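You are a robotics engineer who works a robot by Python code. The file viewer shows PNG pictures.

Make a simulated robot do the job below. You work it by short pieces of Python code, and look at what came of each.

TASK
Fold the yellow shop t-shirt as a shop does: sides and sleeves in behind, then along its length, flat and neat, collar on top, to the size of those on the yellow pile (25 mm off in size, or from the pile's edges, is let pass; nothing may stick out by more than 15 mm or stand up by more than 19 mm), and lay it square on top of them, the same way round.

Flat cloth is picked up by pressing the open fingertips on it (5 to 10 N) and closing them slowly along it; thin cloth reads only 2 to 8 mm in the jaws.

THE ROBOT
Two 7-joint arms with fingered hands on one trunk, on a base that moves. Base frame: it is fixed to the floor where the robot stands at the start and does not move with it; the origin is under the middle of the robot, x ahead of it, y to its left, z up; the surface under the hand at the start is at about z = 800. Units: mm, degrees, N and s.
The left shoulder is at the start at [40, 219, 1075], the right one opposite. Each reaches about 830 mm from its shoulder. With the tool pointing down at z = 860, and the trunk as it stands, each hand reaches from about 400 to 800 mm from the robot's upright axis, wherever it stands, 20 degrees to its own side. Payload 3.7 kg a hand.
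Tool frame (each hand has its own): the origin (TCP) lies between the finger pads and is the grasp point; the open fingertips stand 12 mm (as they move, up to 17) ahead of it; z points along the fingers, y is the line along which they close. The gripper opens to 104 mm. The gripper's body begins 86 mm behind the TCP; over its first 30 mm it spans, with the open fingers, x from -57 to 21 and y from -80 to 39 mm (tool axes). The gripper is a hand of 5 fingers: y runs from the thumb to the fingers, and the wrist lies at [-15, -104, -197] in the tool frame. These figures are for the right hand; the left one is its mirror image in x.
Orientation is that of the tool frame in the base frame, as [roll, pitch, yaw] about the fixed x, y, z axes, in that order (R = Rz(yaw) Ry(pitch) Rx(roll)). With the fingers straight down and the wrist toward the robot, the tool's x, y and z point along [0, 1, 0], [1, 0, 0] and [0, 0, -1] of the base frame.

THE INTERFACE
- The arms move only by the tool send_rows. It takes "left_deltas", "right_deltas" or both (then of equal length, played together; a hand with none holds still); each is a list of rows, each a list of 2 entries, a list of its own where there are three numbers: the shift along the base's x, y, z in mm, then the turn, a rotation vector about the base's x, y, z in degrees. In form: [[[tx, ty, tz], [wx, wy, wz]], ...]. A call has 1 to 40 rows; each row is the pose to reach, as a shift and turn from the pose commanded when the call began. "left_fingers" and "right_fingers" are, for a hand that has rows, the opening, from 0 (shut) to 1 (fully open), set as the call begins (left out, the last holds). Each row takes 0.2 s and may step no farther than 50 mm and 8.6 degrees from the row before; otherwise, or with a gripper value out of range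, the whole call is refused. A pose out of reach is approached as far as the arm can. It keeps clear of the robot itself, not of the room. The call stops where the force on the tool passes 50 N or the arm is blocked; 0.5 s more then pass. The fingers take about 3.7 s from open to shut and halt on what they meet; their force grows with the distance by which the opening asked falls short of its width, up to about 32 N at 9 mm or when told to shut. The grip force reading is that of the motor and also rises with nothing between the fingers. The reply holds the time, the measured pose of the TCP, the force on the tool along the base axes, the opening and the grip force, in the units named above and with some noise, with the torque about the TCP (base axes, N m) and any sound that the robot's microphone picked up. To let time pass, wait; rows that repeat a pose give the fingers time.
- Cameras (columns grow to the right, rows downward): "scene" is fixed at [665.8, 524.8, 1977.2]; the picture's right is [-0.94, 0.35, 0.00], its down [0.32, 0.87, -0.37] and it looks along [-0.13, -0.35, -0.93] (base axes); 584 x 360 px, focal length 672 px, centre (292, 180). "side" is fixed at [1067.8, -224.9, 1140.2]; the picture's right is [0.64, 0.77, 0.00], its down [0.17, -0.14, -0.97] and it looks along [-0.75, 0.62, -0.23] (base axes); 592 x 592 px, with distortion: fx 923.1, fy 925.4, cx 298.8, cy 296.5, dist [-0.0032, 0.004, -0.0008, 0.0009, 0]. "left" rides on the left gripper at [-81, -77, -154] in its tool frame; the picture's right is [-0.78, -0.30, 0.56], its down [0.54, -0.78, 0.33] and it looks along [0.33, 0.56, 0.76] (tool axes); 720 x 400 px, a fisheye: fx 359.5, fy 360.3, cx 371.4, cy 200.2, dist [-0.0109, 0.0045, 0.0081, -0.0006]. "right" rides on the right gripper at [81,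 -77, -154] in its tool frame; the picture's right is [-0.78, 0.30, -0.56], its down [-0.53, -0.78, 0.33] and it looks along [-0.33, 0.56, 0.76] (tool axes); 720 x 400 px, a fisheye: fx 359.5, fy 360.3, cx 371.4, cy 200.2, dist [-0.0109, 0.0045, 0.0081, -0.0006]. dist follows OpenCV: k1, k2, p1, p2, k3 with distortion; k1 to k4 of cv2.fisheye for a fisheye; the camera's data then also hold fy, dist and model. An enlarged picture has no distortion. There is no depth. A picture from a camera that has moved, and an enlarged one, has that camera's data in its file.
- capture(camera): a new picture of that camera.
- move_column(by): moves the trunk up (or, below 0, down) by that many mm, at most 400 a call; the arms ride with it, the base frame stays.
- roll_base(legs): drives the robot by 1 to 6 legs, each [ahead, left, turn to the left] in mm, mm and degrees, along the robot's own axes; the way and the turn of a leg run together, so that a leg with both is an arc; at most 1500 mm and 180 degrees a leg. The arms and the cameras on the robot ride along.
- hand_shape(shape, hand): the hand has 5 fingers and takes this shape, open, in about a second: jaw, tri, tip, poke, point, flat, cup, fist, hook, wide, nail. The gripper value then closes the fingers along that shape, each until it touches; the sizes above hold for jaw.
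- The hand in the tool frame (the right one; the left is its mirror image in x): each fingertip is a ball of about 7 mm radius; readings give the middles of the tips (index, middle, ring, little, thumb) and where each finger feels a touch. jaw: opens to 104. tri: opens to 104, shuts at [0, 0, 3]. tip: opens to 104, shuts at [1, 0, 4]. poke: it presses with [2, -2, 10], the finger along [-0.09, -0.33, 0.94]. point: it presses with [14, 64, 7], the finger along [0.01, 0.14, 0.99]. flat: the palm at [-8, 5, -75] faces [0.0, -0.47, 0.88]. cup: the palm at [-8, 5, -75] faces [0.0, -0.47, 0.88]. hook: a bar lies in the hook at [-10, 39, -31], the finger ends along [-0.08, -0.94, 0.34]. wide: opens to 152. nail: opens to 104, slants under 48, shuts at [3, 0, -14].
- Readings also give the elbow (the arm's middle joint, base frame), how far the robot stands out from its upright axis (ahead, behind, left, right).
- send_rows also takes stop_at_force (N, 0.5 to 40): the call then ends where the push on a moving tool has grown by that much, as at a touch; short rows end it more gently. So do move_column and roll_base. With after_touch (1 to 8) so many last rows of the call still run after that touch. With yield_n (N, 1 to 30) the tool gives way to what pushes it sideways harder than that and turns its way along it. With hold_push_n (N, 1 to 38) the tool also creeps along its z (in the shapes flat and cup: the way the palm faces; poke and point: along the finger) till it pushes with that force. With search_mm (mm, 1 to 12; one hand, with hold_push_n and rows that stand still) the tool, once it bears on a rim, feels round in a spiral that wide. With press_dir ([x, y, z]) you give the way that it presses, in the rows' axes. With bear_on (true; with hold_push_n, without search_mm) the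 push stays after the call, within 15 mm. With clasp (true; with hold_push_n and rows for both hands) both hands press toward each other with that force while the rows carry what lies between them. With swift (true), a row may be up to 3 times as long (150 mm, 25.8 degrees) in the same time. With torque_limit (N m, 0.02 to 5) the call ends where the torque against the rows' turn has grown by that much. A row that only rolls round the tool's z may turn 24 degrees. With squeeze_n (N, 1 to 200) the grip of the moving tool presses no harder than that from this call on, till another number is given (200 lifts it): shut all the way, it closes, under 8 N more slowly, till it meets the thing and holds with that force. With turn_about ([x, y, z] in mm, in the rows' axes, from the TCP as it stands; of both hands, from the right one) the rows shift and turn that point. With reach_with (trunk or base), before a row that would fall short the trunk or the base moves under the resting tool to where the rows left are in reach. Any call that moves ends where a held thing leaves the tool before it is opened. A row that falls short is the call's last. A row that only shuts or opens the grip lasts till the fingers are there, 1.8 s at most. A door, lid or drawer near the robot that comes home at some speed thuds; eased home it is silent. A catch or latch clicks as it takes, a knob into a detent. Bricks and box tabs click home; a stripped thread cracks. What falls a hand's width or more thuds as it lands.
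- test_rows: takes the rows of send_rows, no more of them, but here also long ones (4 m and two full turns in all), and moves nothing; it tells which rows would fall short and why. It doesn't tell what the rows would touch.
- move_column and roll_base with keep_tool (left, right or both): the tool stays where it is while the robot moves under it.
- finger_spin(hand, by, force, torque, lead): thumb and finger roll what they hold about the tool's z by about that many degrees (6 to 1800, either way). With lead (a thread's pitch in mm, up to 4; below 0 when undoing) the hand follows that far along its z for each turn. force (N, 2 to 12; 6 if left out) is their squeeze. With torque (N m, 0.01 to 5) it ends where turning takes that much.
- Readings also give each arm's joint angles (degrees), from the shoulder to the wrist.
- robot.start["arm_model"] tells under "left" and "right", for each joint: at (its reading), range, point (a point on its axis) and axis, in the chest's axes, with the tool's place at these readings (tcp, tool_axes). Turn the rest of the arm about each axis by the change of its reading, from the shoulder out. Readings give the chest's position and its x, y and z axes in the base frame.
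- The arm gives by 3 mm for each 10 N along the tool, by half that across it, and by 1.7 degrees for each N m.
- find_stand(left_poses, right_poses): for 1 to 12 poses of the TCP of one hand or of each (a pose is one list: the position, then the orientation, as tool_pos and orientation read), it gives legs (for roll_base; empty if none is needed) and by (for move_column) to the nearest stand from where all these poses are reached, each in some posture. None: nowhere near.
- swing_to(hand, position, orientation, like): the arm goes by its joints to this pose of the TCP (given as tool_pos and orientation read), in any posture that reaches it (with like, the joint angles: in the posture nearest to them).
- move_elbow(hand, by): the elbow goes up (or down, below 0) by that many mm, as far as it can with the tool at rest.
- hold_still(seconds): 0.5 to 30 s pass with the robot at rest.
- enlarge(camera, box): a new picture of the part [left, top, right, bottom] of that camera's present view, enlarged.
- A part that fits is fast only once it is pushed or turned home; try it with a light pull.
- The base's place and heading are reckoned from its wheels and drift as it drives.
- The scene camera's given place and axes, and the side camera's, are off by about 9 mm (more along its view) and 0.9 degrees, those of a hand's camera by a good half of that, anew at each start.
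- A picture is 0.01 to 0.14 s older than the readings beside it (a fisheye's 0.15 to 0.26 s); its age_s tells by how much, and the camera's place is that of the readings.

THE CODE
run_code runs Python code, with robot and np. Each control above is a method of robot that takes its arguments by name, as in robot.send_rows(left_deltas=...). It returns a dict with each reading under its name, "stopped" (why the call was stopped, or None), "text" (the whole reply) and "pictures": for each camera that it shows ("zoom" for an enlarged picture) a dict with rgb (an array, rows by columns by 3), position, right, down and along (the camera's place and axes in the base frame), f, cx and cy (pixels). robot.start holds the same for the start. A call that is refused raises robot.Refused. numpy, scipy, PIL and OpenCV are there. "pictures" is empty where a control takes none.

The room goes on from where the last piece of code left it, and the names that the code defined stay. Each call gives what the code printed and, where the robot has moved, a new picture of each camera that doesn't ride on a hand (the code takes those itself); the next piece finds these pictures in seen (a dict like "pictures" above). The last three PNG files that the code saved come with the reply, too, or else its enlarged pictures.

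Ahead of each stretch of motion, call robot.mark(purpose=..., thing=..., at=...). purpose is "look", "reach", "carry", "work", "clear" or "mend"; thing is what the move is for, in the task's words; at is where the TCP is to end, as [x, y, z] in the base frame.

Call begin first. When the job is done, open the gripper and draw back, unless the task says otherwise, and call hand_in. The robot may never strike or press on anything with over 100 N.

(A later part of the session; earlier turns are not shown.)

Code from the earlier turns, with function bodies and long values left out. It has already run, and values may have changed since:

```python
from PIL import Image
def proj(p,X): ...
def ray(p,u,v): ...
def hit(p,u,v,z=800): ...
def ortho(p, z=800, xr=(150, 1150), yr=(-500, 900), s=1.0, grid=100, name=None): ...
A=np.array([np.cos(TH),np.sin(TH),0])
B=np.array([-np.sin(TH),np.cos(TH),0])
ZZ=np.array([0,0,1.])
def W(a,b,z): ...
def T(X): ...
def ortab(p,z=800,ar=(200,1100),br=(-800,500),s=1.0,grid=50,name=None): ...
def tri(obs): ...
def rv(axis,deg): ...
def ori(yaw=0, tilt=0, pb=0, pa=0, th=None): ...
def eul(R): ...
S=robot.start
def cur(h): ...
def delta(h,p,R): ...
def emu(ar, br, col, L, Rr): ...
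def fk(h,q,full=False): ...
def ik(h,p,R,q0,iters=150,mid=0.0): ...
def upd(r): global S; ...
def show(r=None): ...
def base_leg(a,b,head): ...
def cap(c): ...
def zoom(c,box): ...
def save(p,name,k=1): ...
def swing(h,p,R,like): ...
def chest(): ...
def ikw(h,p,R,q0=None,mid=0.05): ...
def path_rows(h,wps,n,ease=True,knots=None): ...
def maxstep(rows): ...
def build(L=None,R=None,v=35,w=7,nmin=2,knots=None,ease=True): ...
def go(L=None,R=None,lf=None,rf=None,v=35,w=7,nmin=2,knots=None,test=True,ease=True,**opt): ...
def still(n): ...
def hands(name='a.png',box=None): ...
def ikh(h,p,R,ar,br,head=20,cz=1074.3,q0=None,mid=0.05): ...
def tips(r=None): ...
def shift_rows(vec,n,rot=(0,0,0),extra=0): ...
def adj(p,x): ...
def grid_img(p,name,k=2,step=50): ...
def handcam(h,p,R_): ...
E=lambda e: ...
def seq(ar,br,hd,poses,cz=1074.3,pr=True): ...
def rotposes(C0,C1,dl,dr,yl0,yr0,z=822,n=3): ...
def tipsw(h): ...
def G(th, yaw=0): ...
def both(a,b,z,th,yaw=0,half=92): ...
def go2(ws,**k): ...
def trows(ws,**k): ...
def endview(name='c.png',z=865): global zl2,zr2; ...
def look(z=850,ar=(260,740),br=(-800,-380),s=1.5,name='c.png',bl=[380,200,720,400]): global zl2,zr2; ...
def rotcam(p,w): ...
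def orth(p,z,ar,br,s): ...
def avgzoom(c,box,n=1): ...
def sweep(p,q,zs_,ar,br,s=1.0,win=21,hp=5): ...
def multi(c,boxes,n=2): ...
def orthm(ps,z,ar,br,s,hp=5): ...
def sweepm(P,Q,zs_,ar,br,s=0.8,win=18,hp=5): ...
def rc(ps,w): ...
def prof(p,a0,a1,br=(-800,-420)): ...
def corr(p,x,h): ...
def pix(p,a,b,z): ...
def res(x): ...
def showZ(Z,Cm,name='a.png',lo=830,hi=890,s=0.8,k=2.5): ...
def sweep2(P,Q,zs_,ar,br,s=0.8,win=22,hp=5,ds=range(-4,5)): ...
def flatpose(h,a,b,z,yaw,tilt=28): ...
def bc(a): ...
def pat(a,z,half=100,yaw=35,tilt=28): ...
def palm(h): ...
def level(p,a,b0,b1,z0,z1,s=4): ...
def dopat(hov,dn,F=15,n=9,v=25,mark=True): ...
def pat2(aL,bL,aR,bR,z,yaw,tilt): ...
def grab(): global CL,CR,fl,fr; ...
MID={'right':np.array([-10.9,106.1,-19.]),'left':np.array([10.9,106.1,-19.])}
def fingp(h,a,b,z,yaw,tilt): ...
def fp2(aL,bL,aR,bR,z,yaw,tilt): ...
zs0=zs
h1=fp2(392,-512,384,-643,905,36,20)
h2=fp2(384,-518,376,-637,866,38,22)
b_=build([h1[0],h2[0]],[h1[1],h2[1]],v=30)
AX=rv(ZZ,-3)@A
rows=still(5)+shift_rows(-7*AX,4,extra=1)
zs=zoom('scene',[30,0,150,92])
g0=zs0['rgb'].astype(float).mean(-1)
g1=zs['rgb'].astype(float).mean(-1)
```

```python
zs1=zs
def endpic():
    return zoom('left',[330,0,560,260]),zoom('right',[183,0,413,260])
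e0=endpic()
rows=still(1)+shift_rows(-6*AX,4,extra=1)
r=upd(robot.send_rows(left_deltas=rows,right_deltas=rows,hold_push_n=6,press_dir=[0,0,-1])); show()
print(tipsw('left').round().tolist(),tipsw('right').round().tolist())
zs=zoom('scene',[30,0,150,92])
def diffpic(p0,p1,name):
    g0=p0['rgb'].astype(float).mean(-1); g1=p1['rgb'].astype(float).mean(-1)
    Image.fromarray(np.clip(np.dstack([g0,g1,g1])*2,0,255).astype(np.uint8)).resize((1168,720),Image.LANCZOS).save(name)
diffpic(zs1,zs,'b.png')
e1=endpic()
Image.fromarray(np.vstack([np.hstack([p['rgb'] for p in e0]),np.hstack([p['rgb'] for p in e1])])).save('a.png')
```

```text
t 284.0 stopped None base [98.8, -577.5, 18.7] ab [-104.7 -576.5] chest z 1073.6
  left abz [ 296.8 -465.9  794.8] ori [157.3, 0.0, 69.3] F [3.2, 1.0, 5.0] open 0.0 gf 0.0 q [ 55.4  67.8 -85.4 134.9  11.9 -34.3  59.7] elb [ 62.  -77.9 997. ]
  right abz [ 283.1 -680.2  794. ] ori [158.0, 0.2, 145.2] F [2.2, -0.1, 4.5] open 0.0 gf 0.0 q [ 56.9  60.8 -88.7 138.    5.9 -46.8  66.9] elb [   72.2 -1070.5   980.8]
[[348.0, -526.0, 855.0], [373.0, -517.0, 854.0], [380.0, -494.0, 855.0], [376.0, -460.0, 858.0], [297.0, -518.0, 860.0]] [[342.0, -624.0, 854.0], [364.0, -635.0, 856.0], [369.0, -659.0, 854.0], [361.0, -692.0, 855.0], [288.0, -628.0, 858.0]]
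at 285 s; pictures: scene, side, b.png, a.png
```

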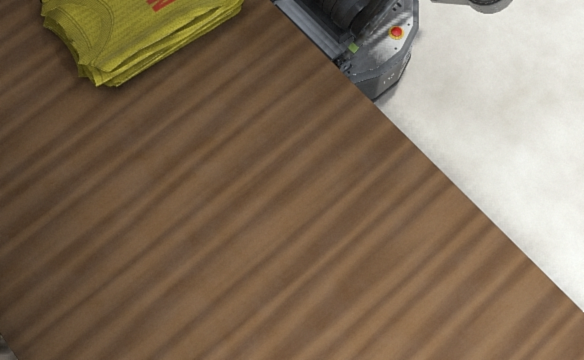

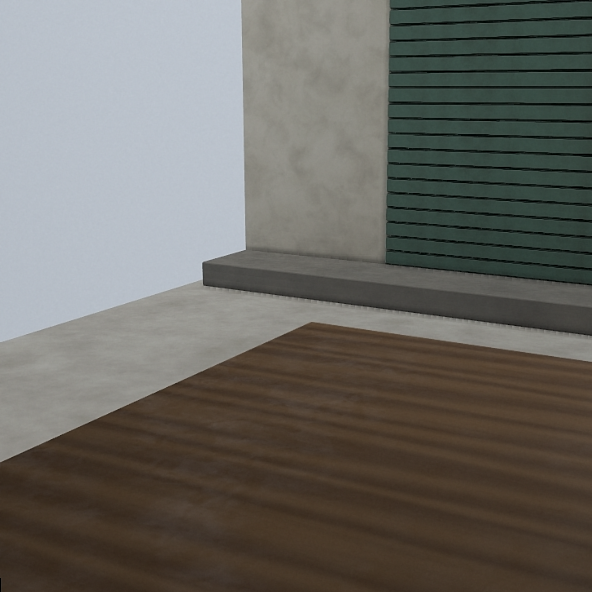

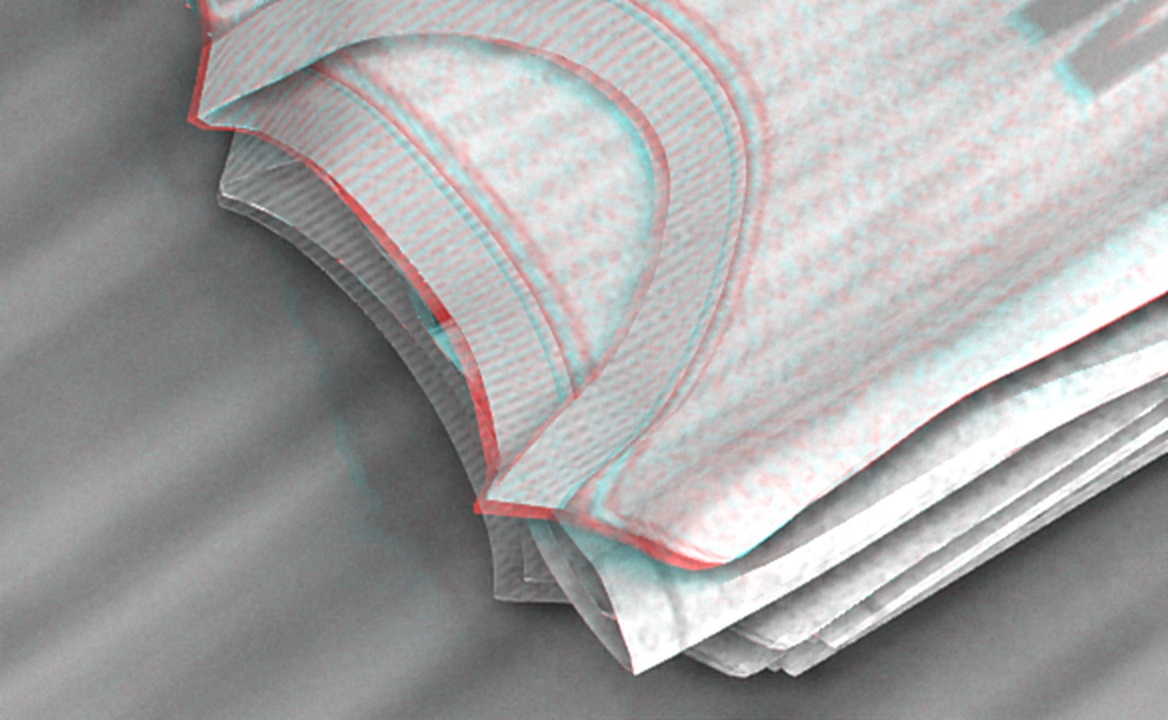

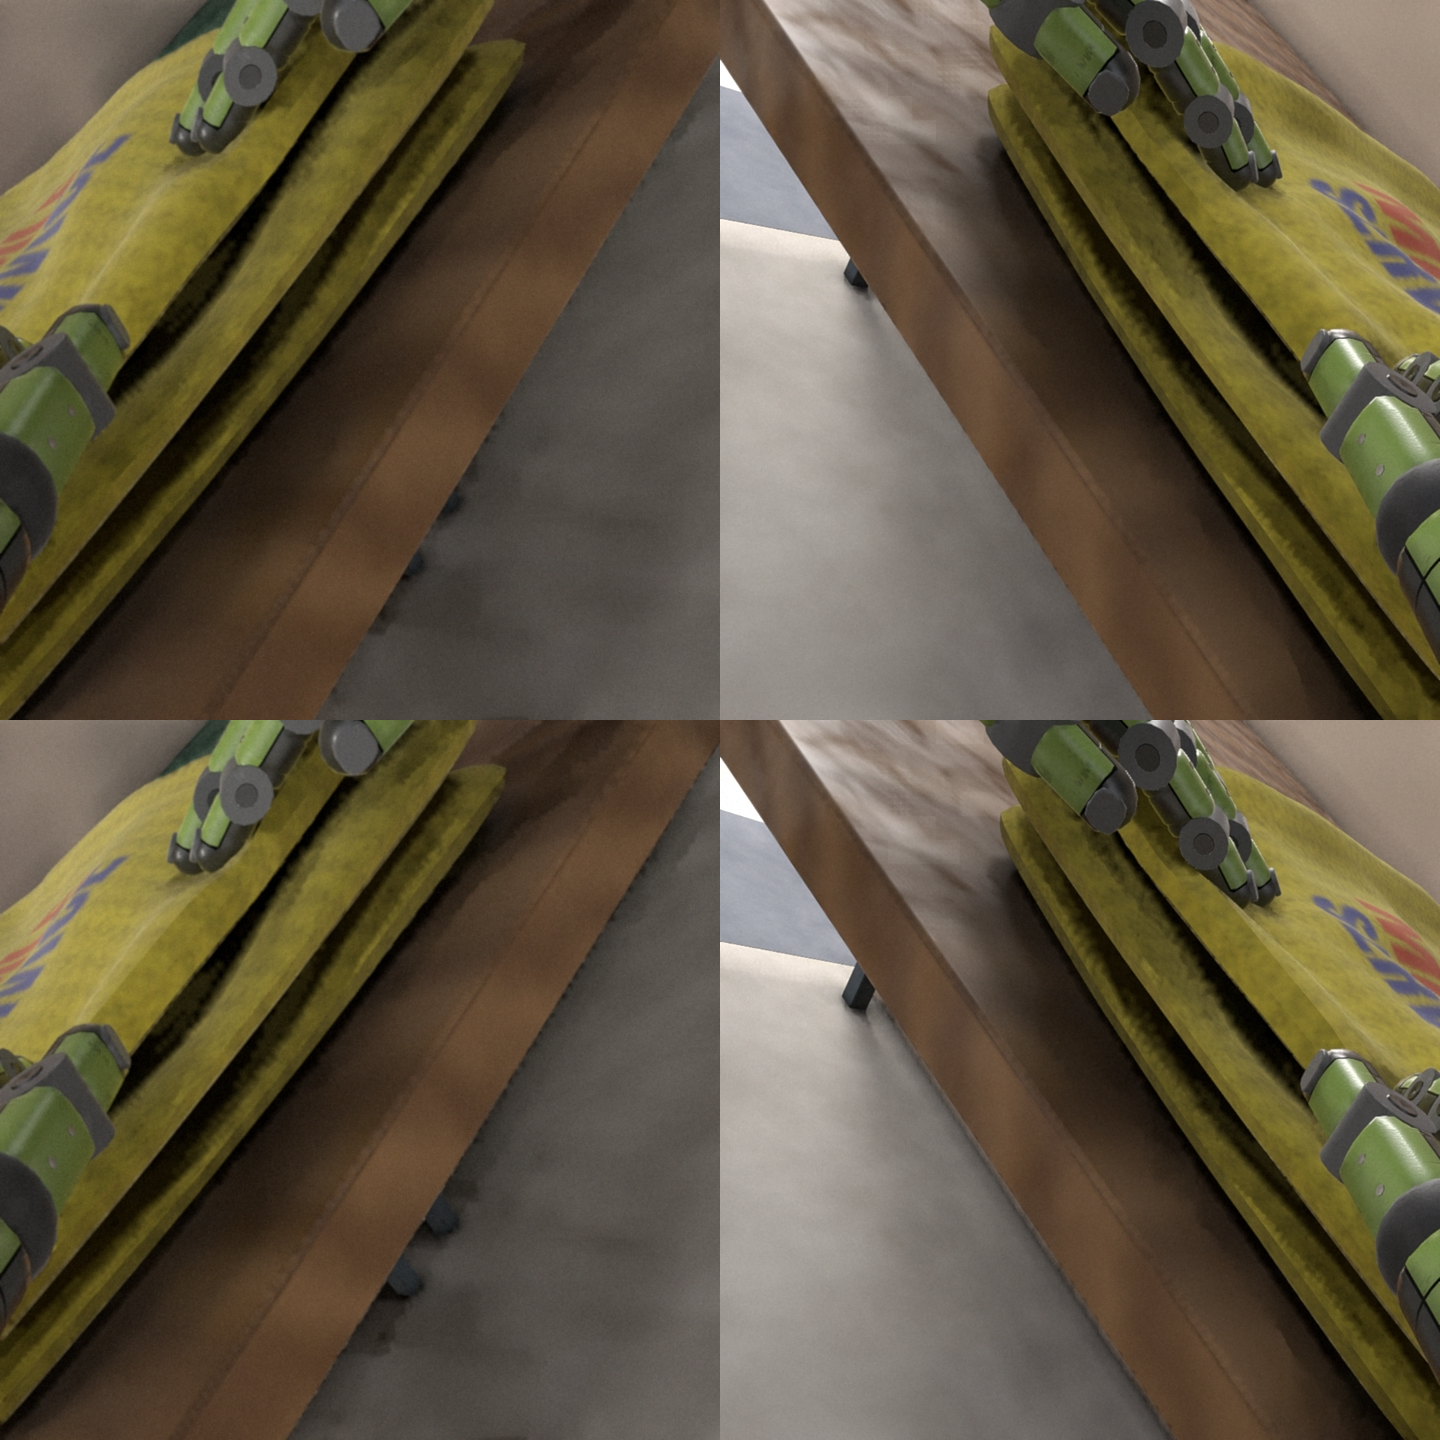

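```python
pL,RL=cur('left'); pR,RR=cur('right')
HL=(W(348,-488,905),ori(-18,20)); HR=(W(342,-668,905),ori(12,20))
robot.mark(purpose='mend',thing='yellow shop t-shirt',at=[float(x) for x in HR[0]])
r=go([(pL+np.array([0,0,35]),RL),HL],[(pR+np.array([0,0,35]),RR),HR],v=30,knots=[0.35,1])
r=upd(robot.hand_shape(shape='jaw',hand='left')); r=upd(robot.hand_shape(shape='jaw',hand='right'))
za=zoom('left',[380,150,720,400]); zb=zoom('right',[23,150,363,400])
Image.fromarray(np.hstack([za['rgb'],zb['rgb']])).save('a.png')
im=np.vstack([np.array(ortab(q,840,(285,385),(-740,-420),4.0,grid=10)) for q in (za,zb)]); Image.fromarray(im).point(lambda v:min(255,int(v*1.4))).save('b.png')
print(T(za['position']),T(zb['position'])); show()
```

```text
t 287.3 stopped None base [98.8, -577.5, 18.7] ab [-104.7 -576.5] chest z 1074.2
  left abz [ 347.1 -487.2  902.1] ori [160.9, 0.0, 91.7] F [0.0, 0.1, -0.5] open 95.9 gf 0.1 q [ 73.7  50.5 -77.  137.1  30.8 -76.4  70.8] elb [ 155.9 -133.4 1018. ]
  right abz [ 340.7 -667.6  901.7] ori [160.6, -0.4, 122.0] F [0.3, 0.0, 0.3] open 0.0 gf 0.1 q [ 73.9  43.2 -78.  136.7  27.4 -85.4  76.4] elb [  165.2 -1007.4  1011. ]
[ 203.9 -525.9 1022.5] [ 202.5 -614.8 1021.7]
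t 289.1 stopped None base [98.8, -577.5, 18.7] ab [-104.7 -576.5] chest z 1074.2
  left abz [ 347.1 -487.2  902.1] ori [160.9, 0.0, 91.7] F [-0.1, 0.3, -0.5] open 100.1 gf 0.0 q [ 73.7  50.5 -77.  137.1  30.8 -76.4  70.8] elb [ 155.9 -133.4 1018. ]
  right abz [ 340.6 -667.6  901.7] ori [160.6, -0.4, 122.0] F [0.3, -0.1, 0.3] open 97.5 gf 0.0 q [ 73.9  43.2 -78.1 136.7  27.4 -85.4  76.4] elb [  165.2 -1007.4  1011. ]
at 289 s; pictures: scene, side, a.png, b.png
```

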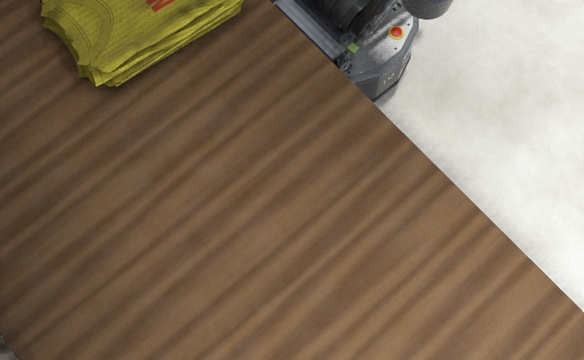

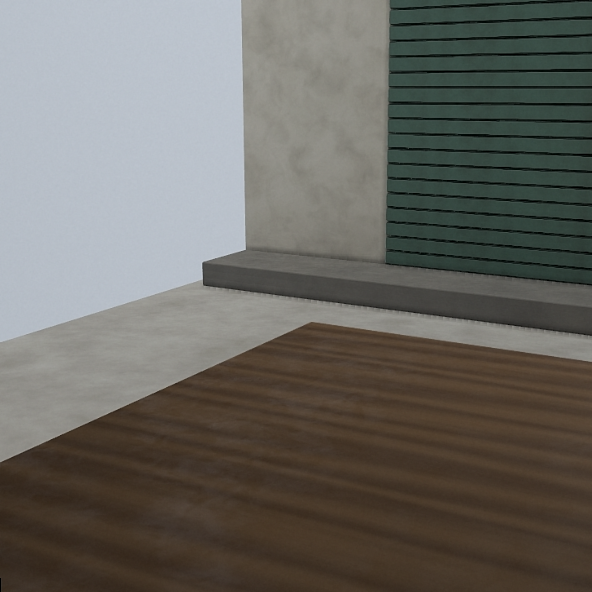

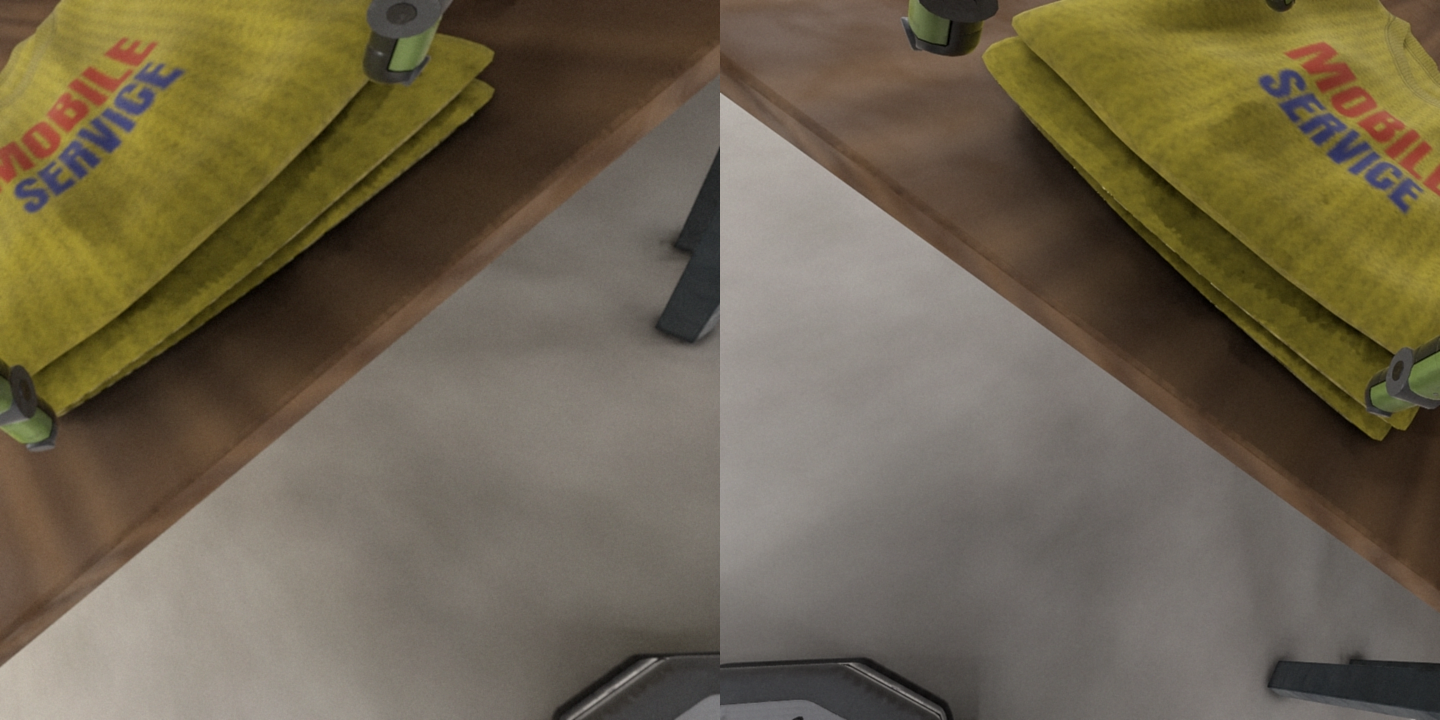

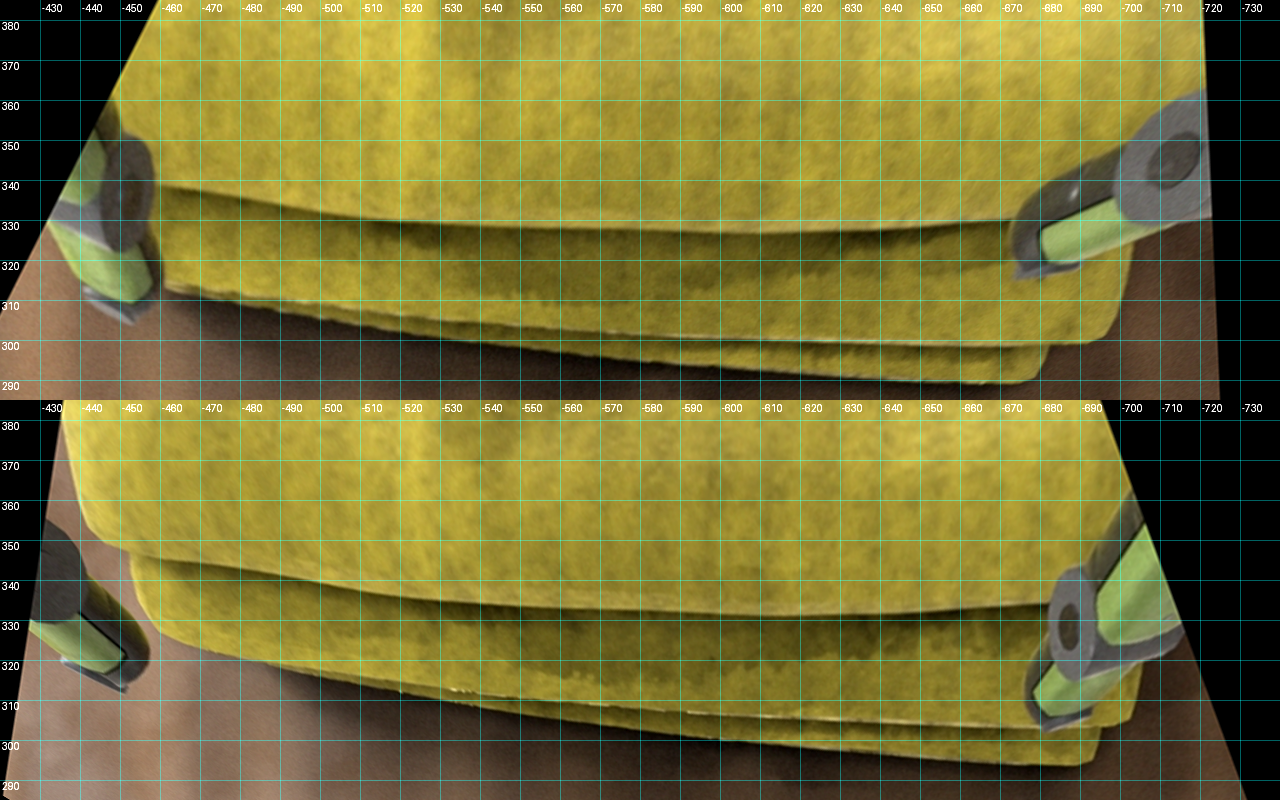

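```python
GL=(W(339,-492,861),ori(-18,20)); GR=(W(335,-664,859),ori(12,20))
robot.mark(purpose='mend',thing='yellow shop t-shirt',at=[float(x) for x in GR[0]])
r=go([(W(340,-490,880),GL[1]),GL],[(W(336,-666,878),GR[1]),GR],lf=0.27,rf=0.27,nmin=13,knots=[0.65,1],ease=False)
print(tipsw('left').round().tolist(),tipsw('right').round().tolist())
hands('a.png',[330,170,520,360])
zs2=zoom('scene',[30,0,150,92])
```

```text
t 292.5 stopped None base [98.8, -577.5, 18.7] ab [-104.7 -576.5] chest z 1074.2
  left abz [ 339.1 -492.5  860.2] ori [160.1, 0.5, 92.2] F [-0.2, 0.3, -0.4] open 29.4 gf 0.1 q [ 66.5  49.8 -80.3 137.4  19.6 -75.3  74.1] elb [ 149.3 -136.5  989.9]
  right abz [ 335.8 -664.1  859.3] ori [159.8, 0.2, 122.1] F [0.1, -0.2, 0.9] open 27.0 gf 0.0 q [ 67.6  42.7 -82.4 136.3  17.  -83.8  78.1] elb [  157.9 -1004.5   983. ]
[[358.0, -505.0, 864.0], [363.0, -489.0, 864.0], [367.0, -473.0, 867.0], [369.0, -458.0, 879.0], [321.0, -487.0, 850.0]] [[355.0, -654.0, 862.0], [359.0, -670.0, 862.0], [362.0, -686.0, 867.0], [361.0, -703.0, 879.0], [316.0, -669.0, 849.0]]
at 293 s; pictures: scene, side, a.png
```

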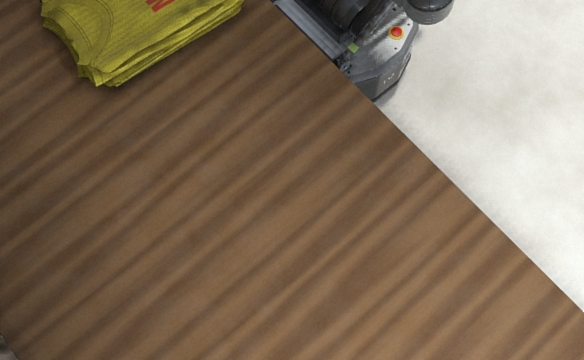

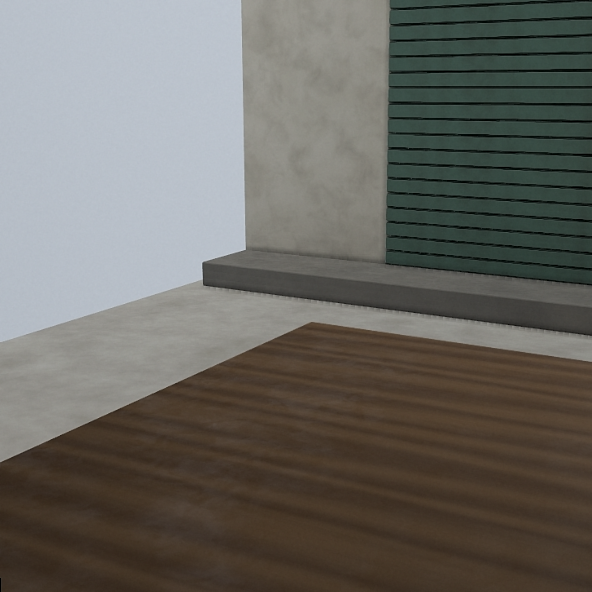

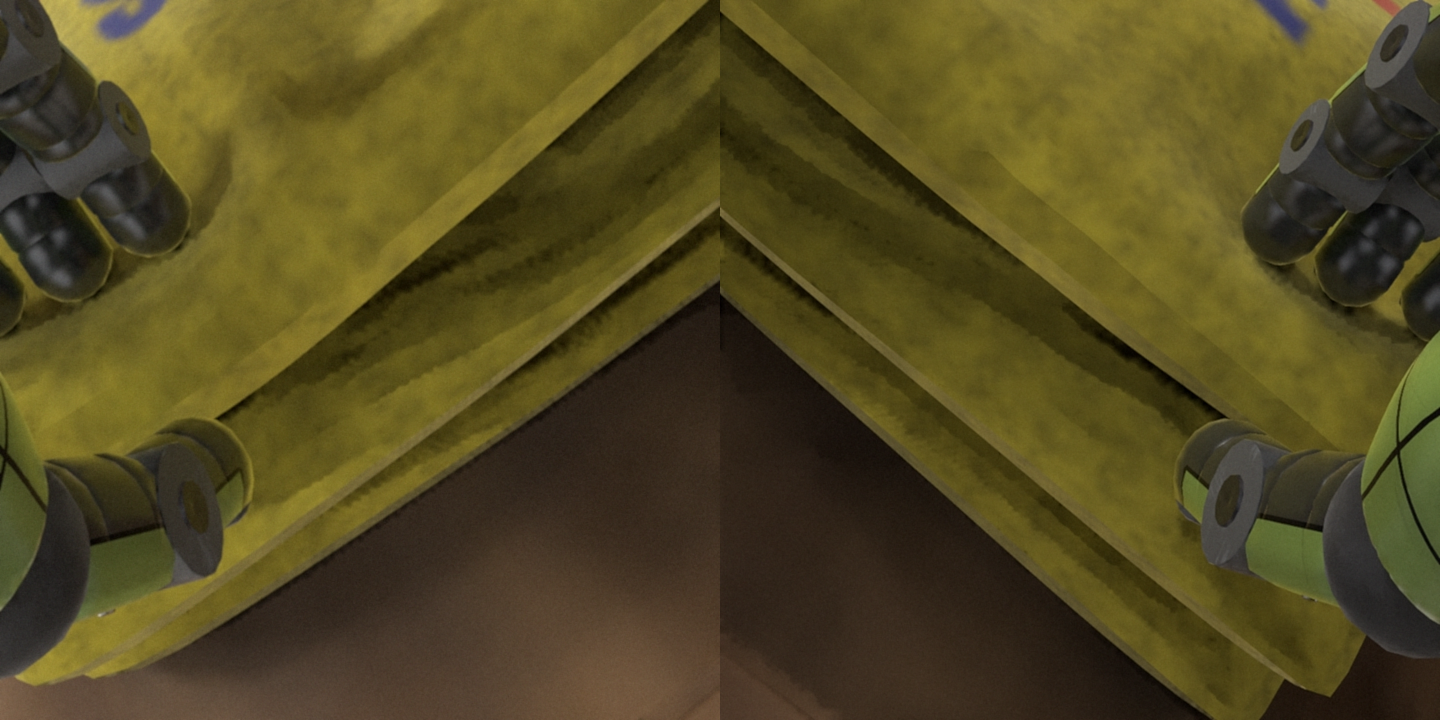

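```python
r=upd(robot.send_rows(left_deltas=still(4),right_deltas=still(4),hold_push_n=3,press_dir=[0,0,-1],squeeze_n=10))
print(tipsw('left').round().tolist(),tipsw('right').round().tolist(),S['left_ft_force'],S['right_ft_force'],[l for l in r['text'].split('\n') if 'touch' in l])
rows=shift_rows(9*AX-np.array([0,0,2.5]),5,extra=2)
for i,row in enumerate(rows): rows[i]=[row[0],list(map(float,-B*8*min(1,(i+1)/5)))]
r=upd(robot.send_rows(left_deltas=rows,right_deltas=rows,left_fingers=0,right_fingers=0,squeeze_n=10)); show()
print(tipsw('left').round().tolist(),tipsw('right').round().tolist(),[l for l in r['text'].split('\n') if 'touch' in l])
hands('a.png',[330,170,520,360])
zs3=zoom('scene',[30,0,150,92]); diffpic(zs2,zs3,'b.png')
```

```text
[[357.0, -505.0, 860.0], [362.0, -489.0, 860.0], [366.0, -473.0, 863.0], [368.0, -458.0, 875.0], [320.0, -487.0, 846.0]] [[355.0, -654.0, 860.0], [359.0, -671.0, 861.0], [362.0, -686.0, 865.0], [361.0, -703.0, 877.0], [318.0, -668.0, 847.0]] [-0.1, 0.3, 0.8] [0.5, 0.0, 2.1] ['left_touch: [-, -, -, -, [5.1, -22.8, 10.6]]', 'right_touch: [-, -, -, -, [3.8, -23.5, 12.1]]']
t 295.9 stopped None base [98.9, -577.5, 18.7] ab [-104.6 -576.5] chest z 1074.0
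  left abz [ 346.3 -494.   857. ] ori [152.3, -2.1, 92.0] F [-0.6, -0.6, 6.7] open 0.0 gf 10.1 q [ 61.8  49.9 -82.4 137.8   5.1 -73.7  75.5] elb [ 141.2 -135.4  973.1]
  right abz [ 343.6 -664.1  857.1] ori [151.8, 1.6, 122.0] F [-0.7, 0.1, 3.7] open 0.0 gf 10.1 q [ 63.8  43.2 -85.4 136.6   2.8 -82.1  79.8] elb [  149.6 -1007.    968. ]
[[348.0, -502.0, 855.0], [357.0, -486.0, 857.0], [356.0, -467.0, 858.0], [356.0, -454.0, 870.0], [337.0, -492.0, 847.0]] [[347.0, -657.0, 855.0], [351.0, -674.0, 855.0], [352.0, -691.0, 858.0], [347.0, -706.0, 869.0], [332.0, -666.0, 846.0]] ['left_touch: [-, -, -, -, [-3.9, -15.8, 12.6]]']
at 297 s; pictures: scene, side, a.png, b.png
```

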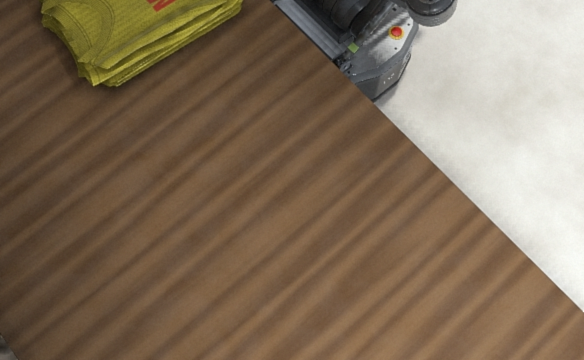

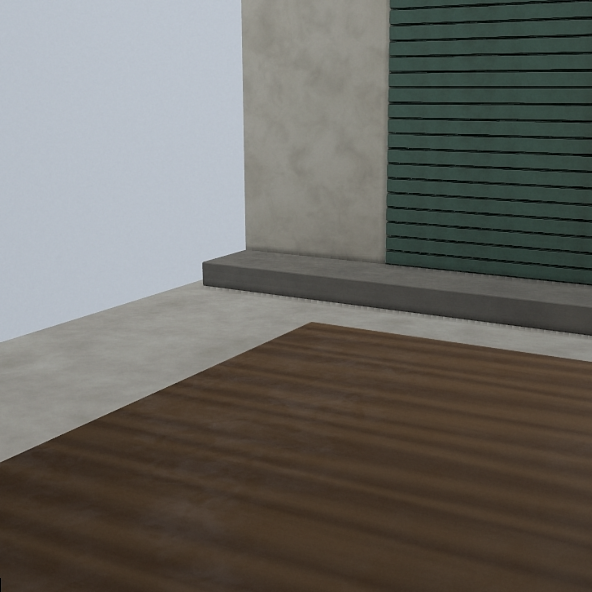

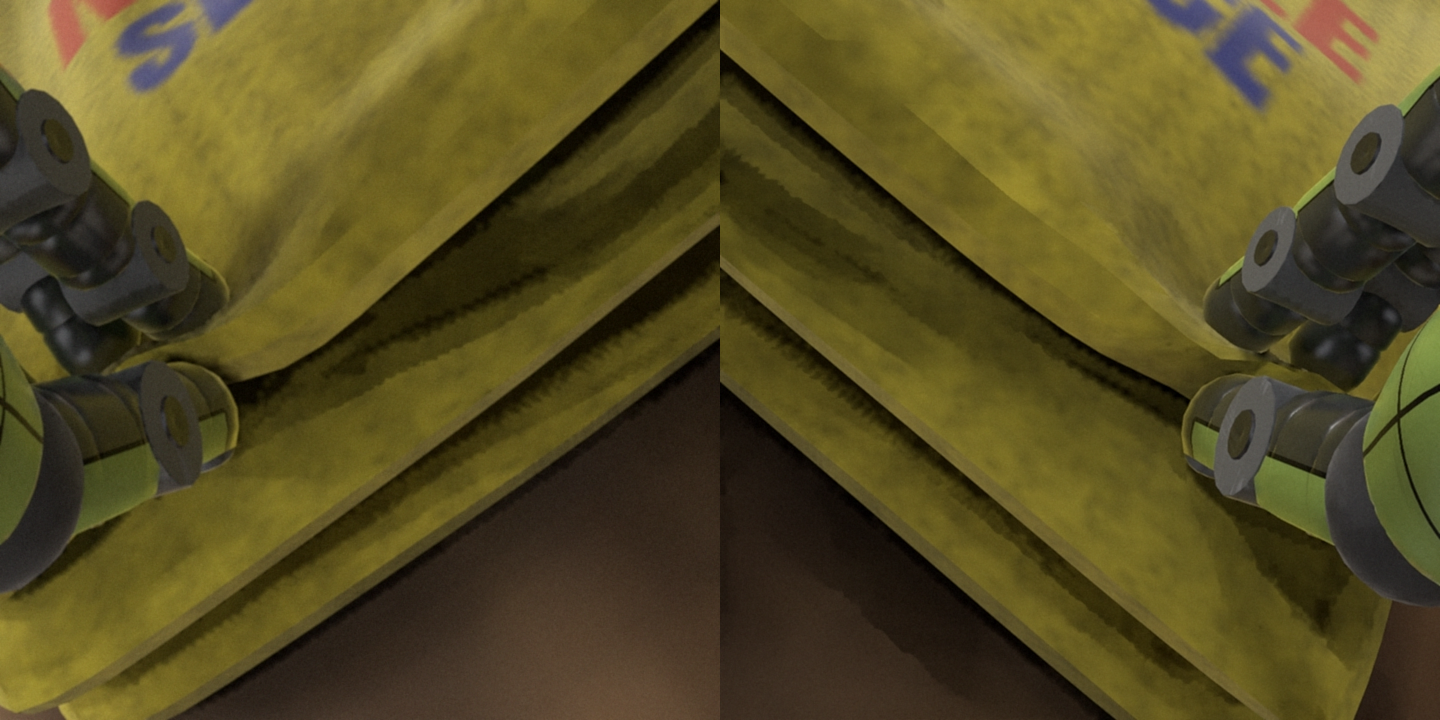

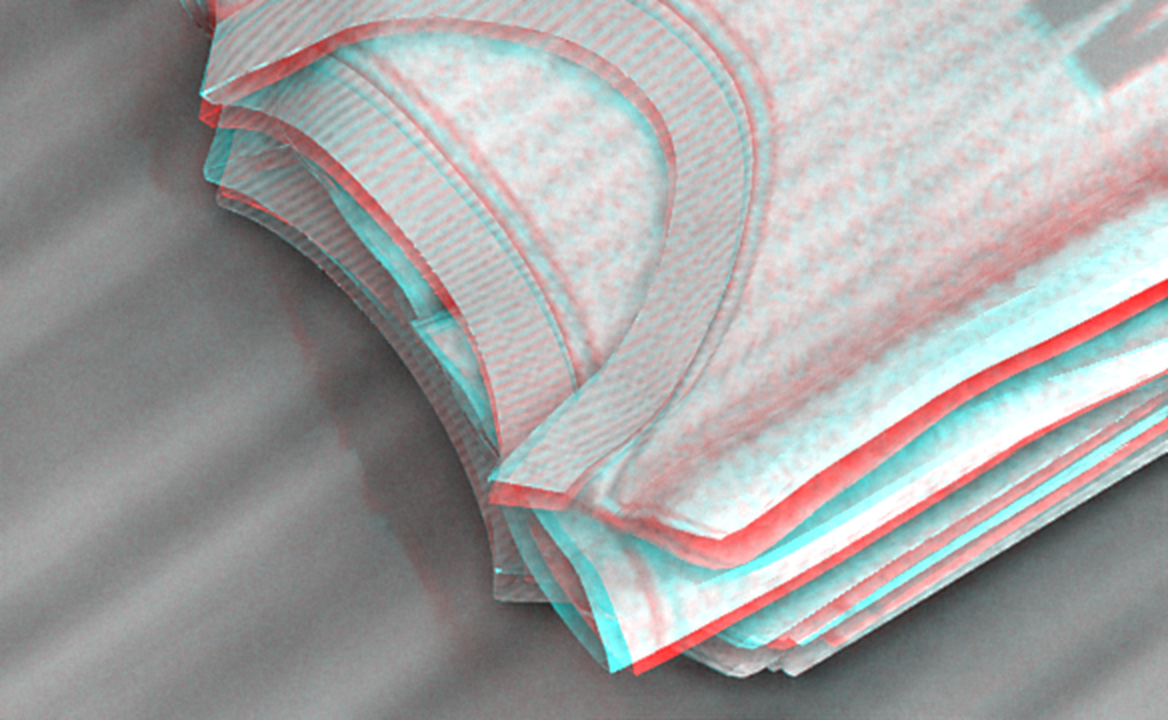

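```python
rows=shift_rows([0,0,8],2)+[[list(map(float,np.array([0,0,8])-AX*d)),[0,0,0]] for d in (2,6,10,14,17)]
r=upd(robot.send_rows(left_deltas=rows,right_deltas=rows)); show()
hands('a.png',[330,170,520,360])
zs4=zoom('scene',[30,0,150,92]); diffpic(zs2,zs4,'b.png'); save(zs4,'c.png',2)
```

```text
t 302.2 stopped None base [98.8, -577.5, 18.7] ab [-104.7 -576.5] chest z 1074.1
  left abz [ 331.1 -492.1  860.8] ori [152.6, -2.1, 92.1] F [1.8, 0.3, 0.6] open 0.0 gf 10.2 q [ 61.2  50.4 -82.1 141.2   4.9 -76.8  75.5] elb [ 138.6 -133.5  972. ]
  right abz [ 327.9 -663.8  863.3] ori [151.9, 1.6, 121.9] F [1.0, 0.7, 1.1] open 0.0 gf 10.2 q [ 63.3  43.  -85.  140.1   2.7 -85.9  79.6] elb [  149.2 -1005.6   966. ]
at 302 s; pictures: scene, side, a.png, b.png, c.png
```

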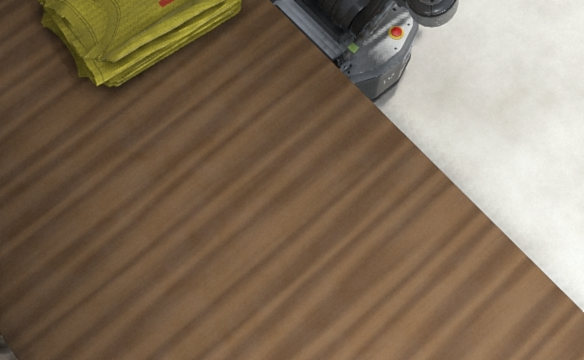

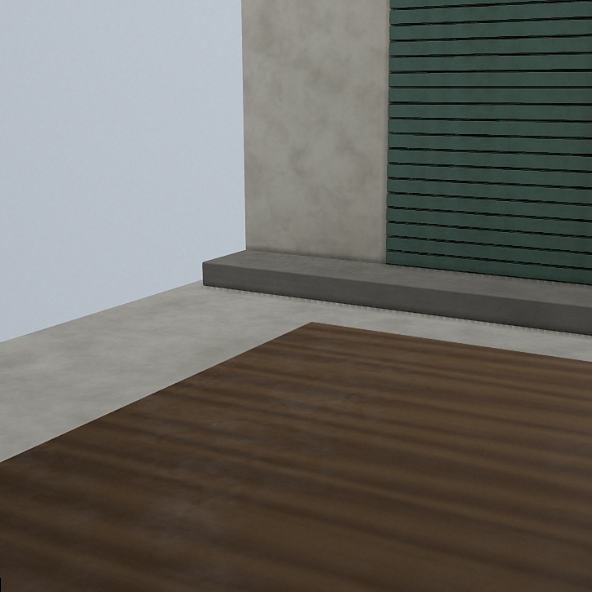

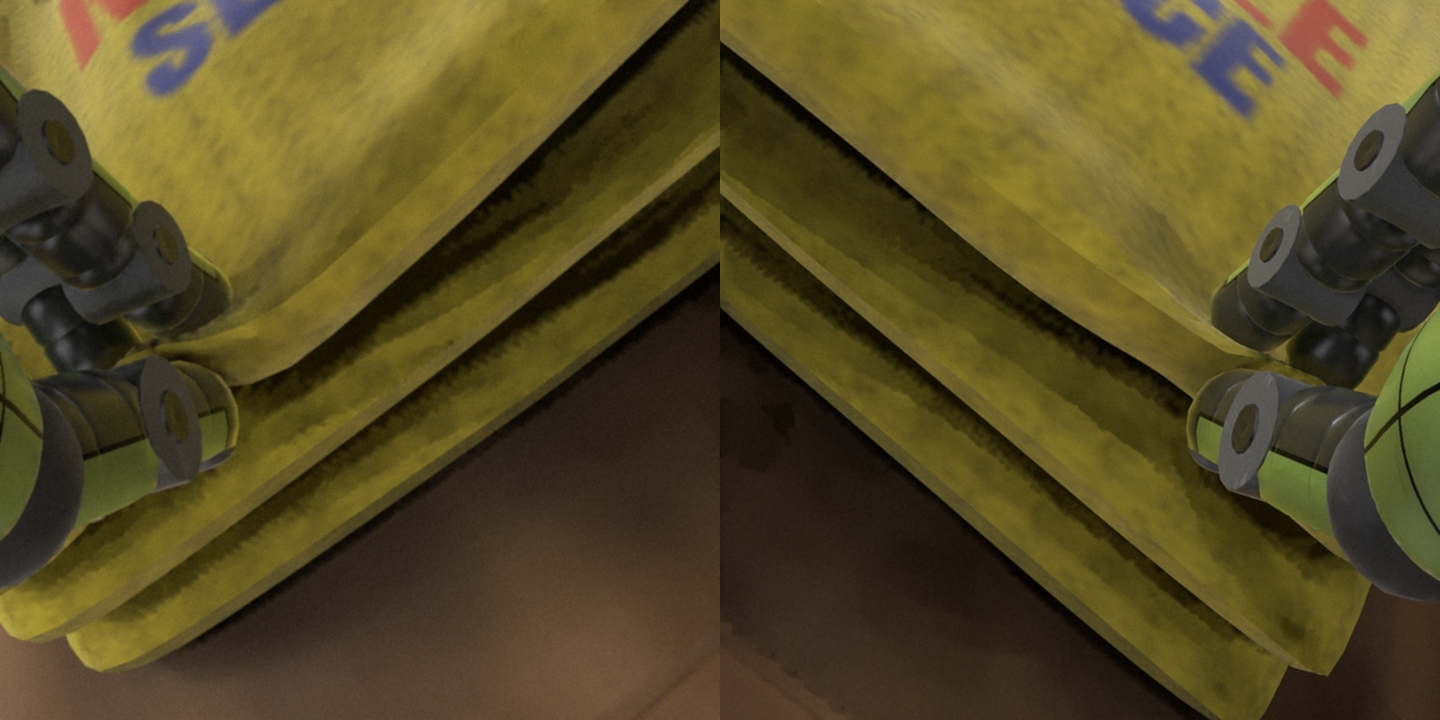

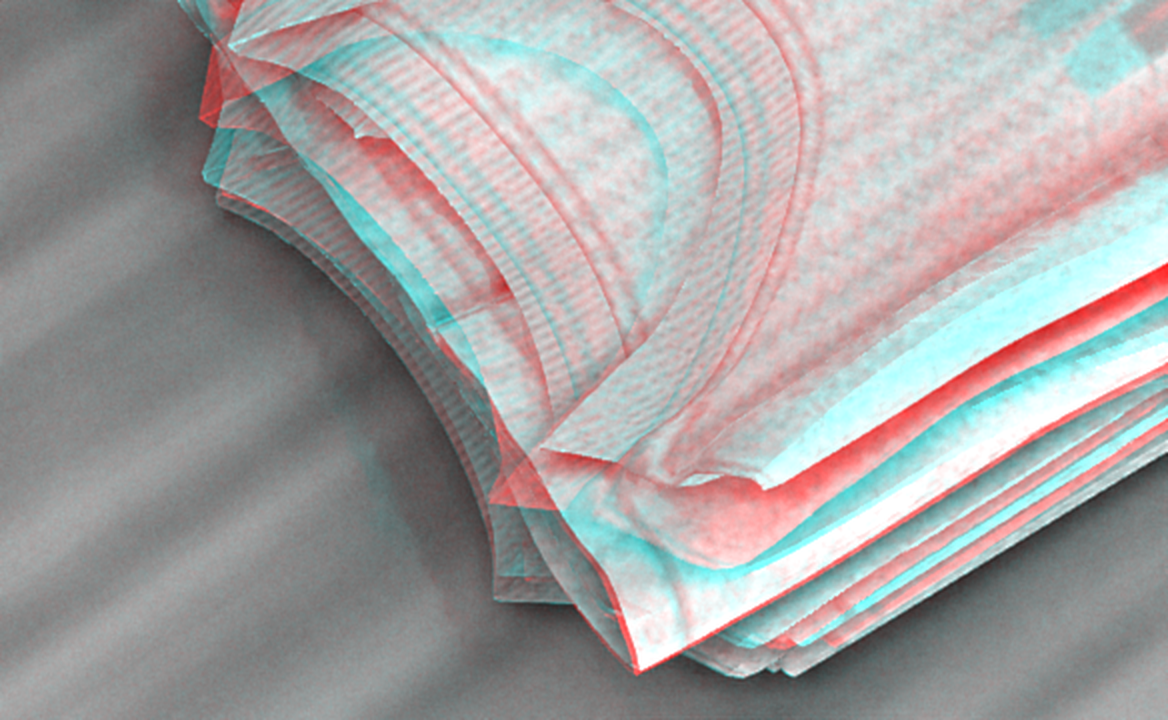

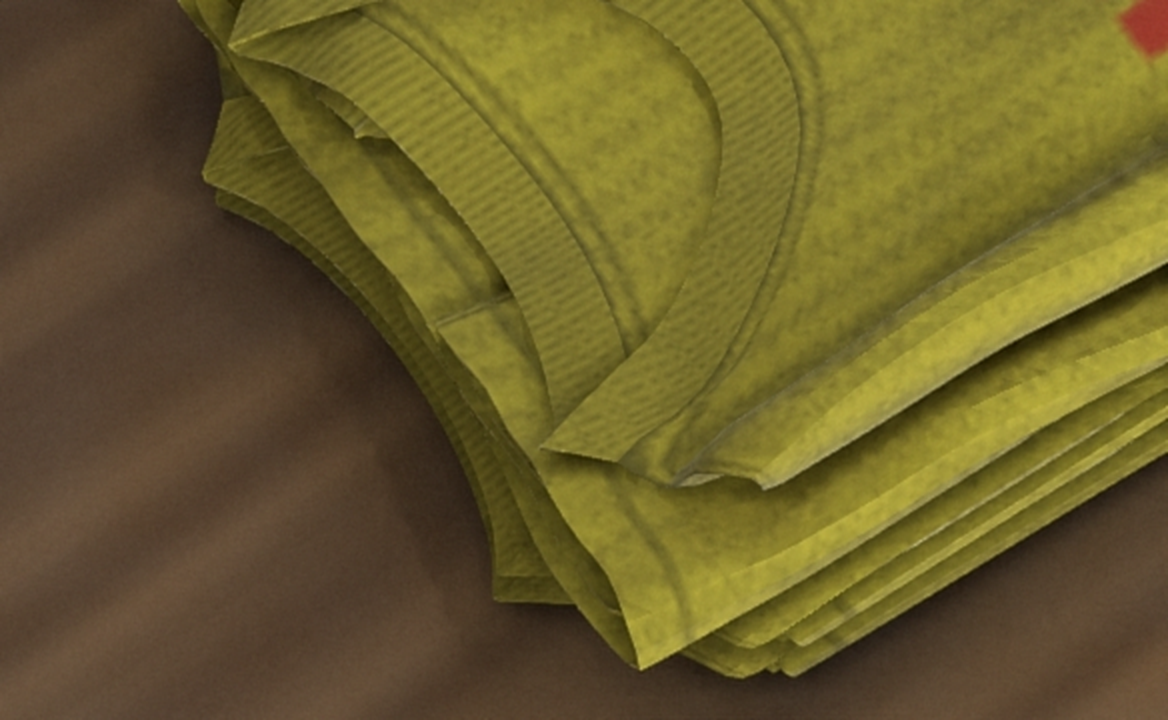

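```python
def sh(p,u,v,z): return T(hit(p,u/2,v/2,z))[:2].round(1).tolist()
print('hem',sh(zs4,180,0,845),sh(zs4,240,65,845),sh(zs4,440,335,842),sh(zs4,637,668,838),'tips',sh(zs4,541,448,855),sh(zs4,230,47,852))
pL,RL=cur('left'); pR,RR=cur('right')
Ls=[(pL-AX*17+np.array([0,0,2]),rv(B,9)@RL)]; Rs=[(pR-AX*17+np.array([0,0,1]),rv(B,9)@RR)]
r=go(Ls,Rs,v=5)
hands('a.png',[330,170,520,360])
zs5=zoom('scene',[30,0,150,92]); diffpic(zs4,zs5,'b.png'); save(zs5,'c.png',2)
```

```text
hem [652.8, -708.3] [652.0, -681.1] [657.5, -581.5] [673.4, -472.2] tips [658.3, -528.2] [651.9, -681.6]
t 304.5 stopped None base [98.8, -577.5, 18.7] ab [-104.7 -576.5] chest z 1073.3
  left abz [ 312.9 -490.5  863.1] ori [160.8, 0.2, 92.0] F [1.2, -0.1, 0.3] open 0.0 gf 10.1 q [ 65.9  50.5 -80.  142.4  19.8 -79.4  75. ] elb [ 145.  -133.7  987.9]
  right abz [ 310.8 -662.7  864. ] ori [160.5, -0.2, 122.1] F [1.0, 0.4, 1.1] open 0.0 gf 10.0 q [ 66.8  42.3 -81.6 141.   17.4 -88.7  79.4] elb [  158.3 -1003.7   978.9]
at 305 s; pictures: scene, side, a.png, b.png, c.png
```

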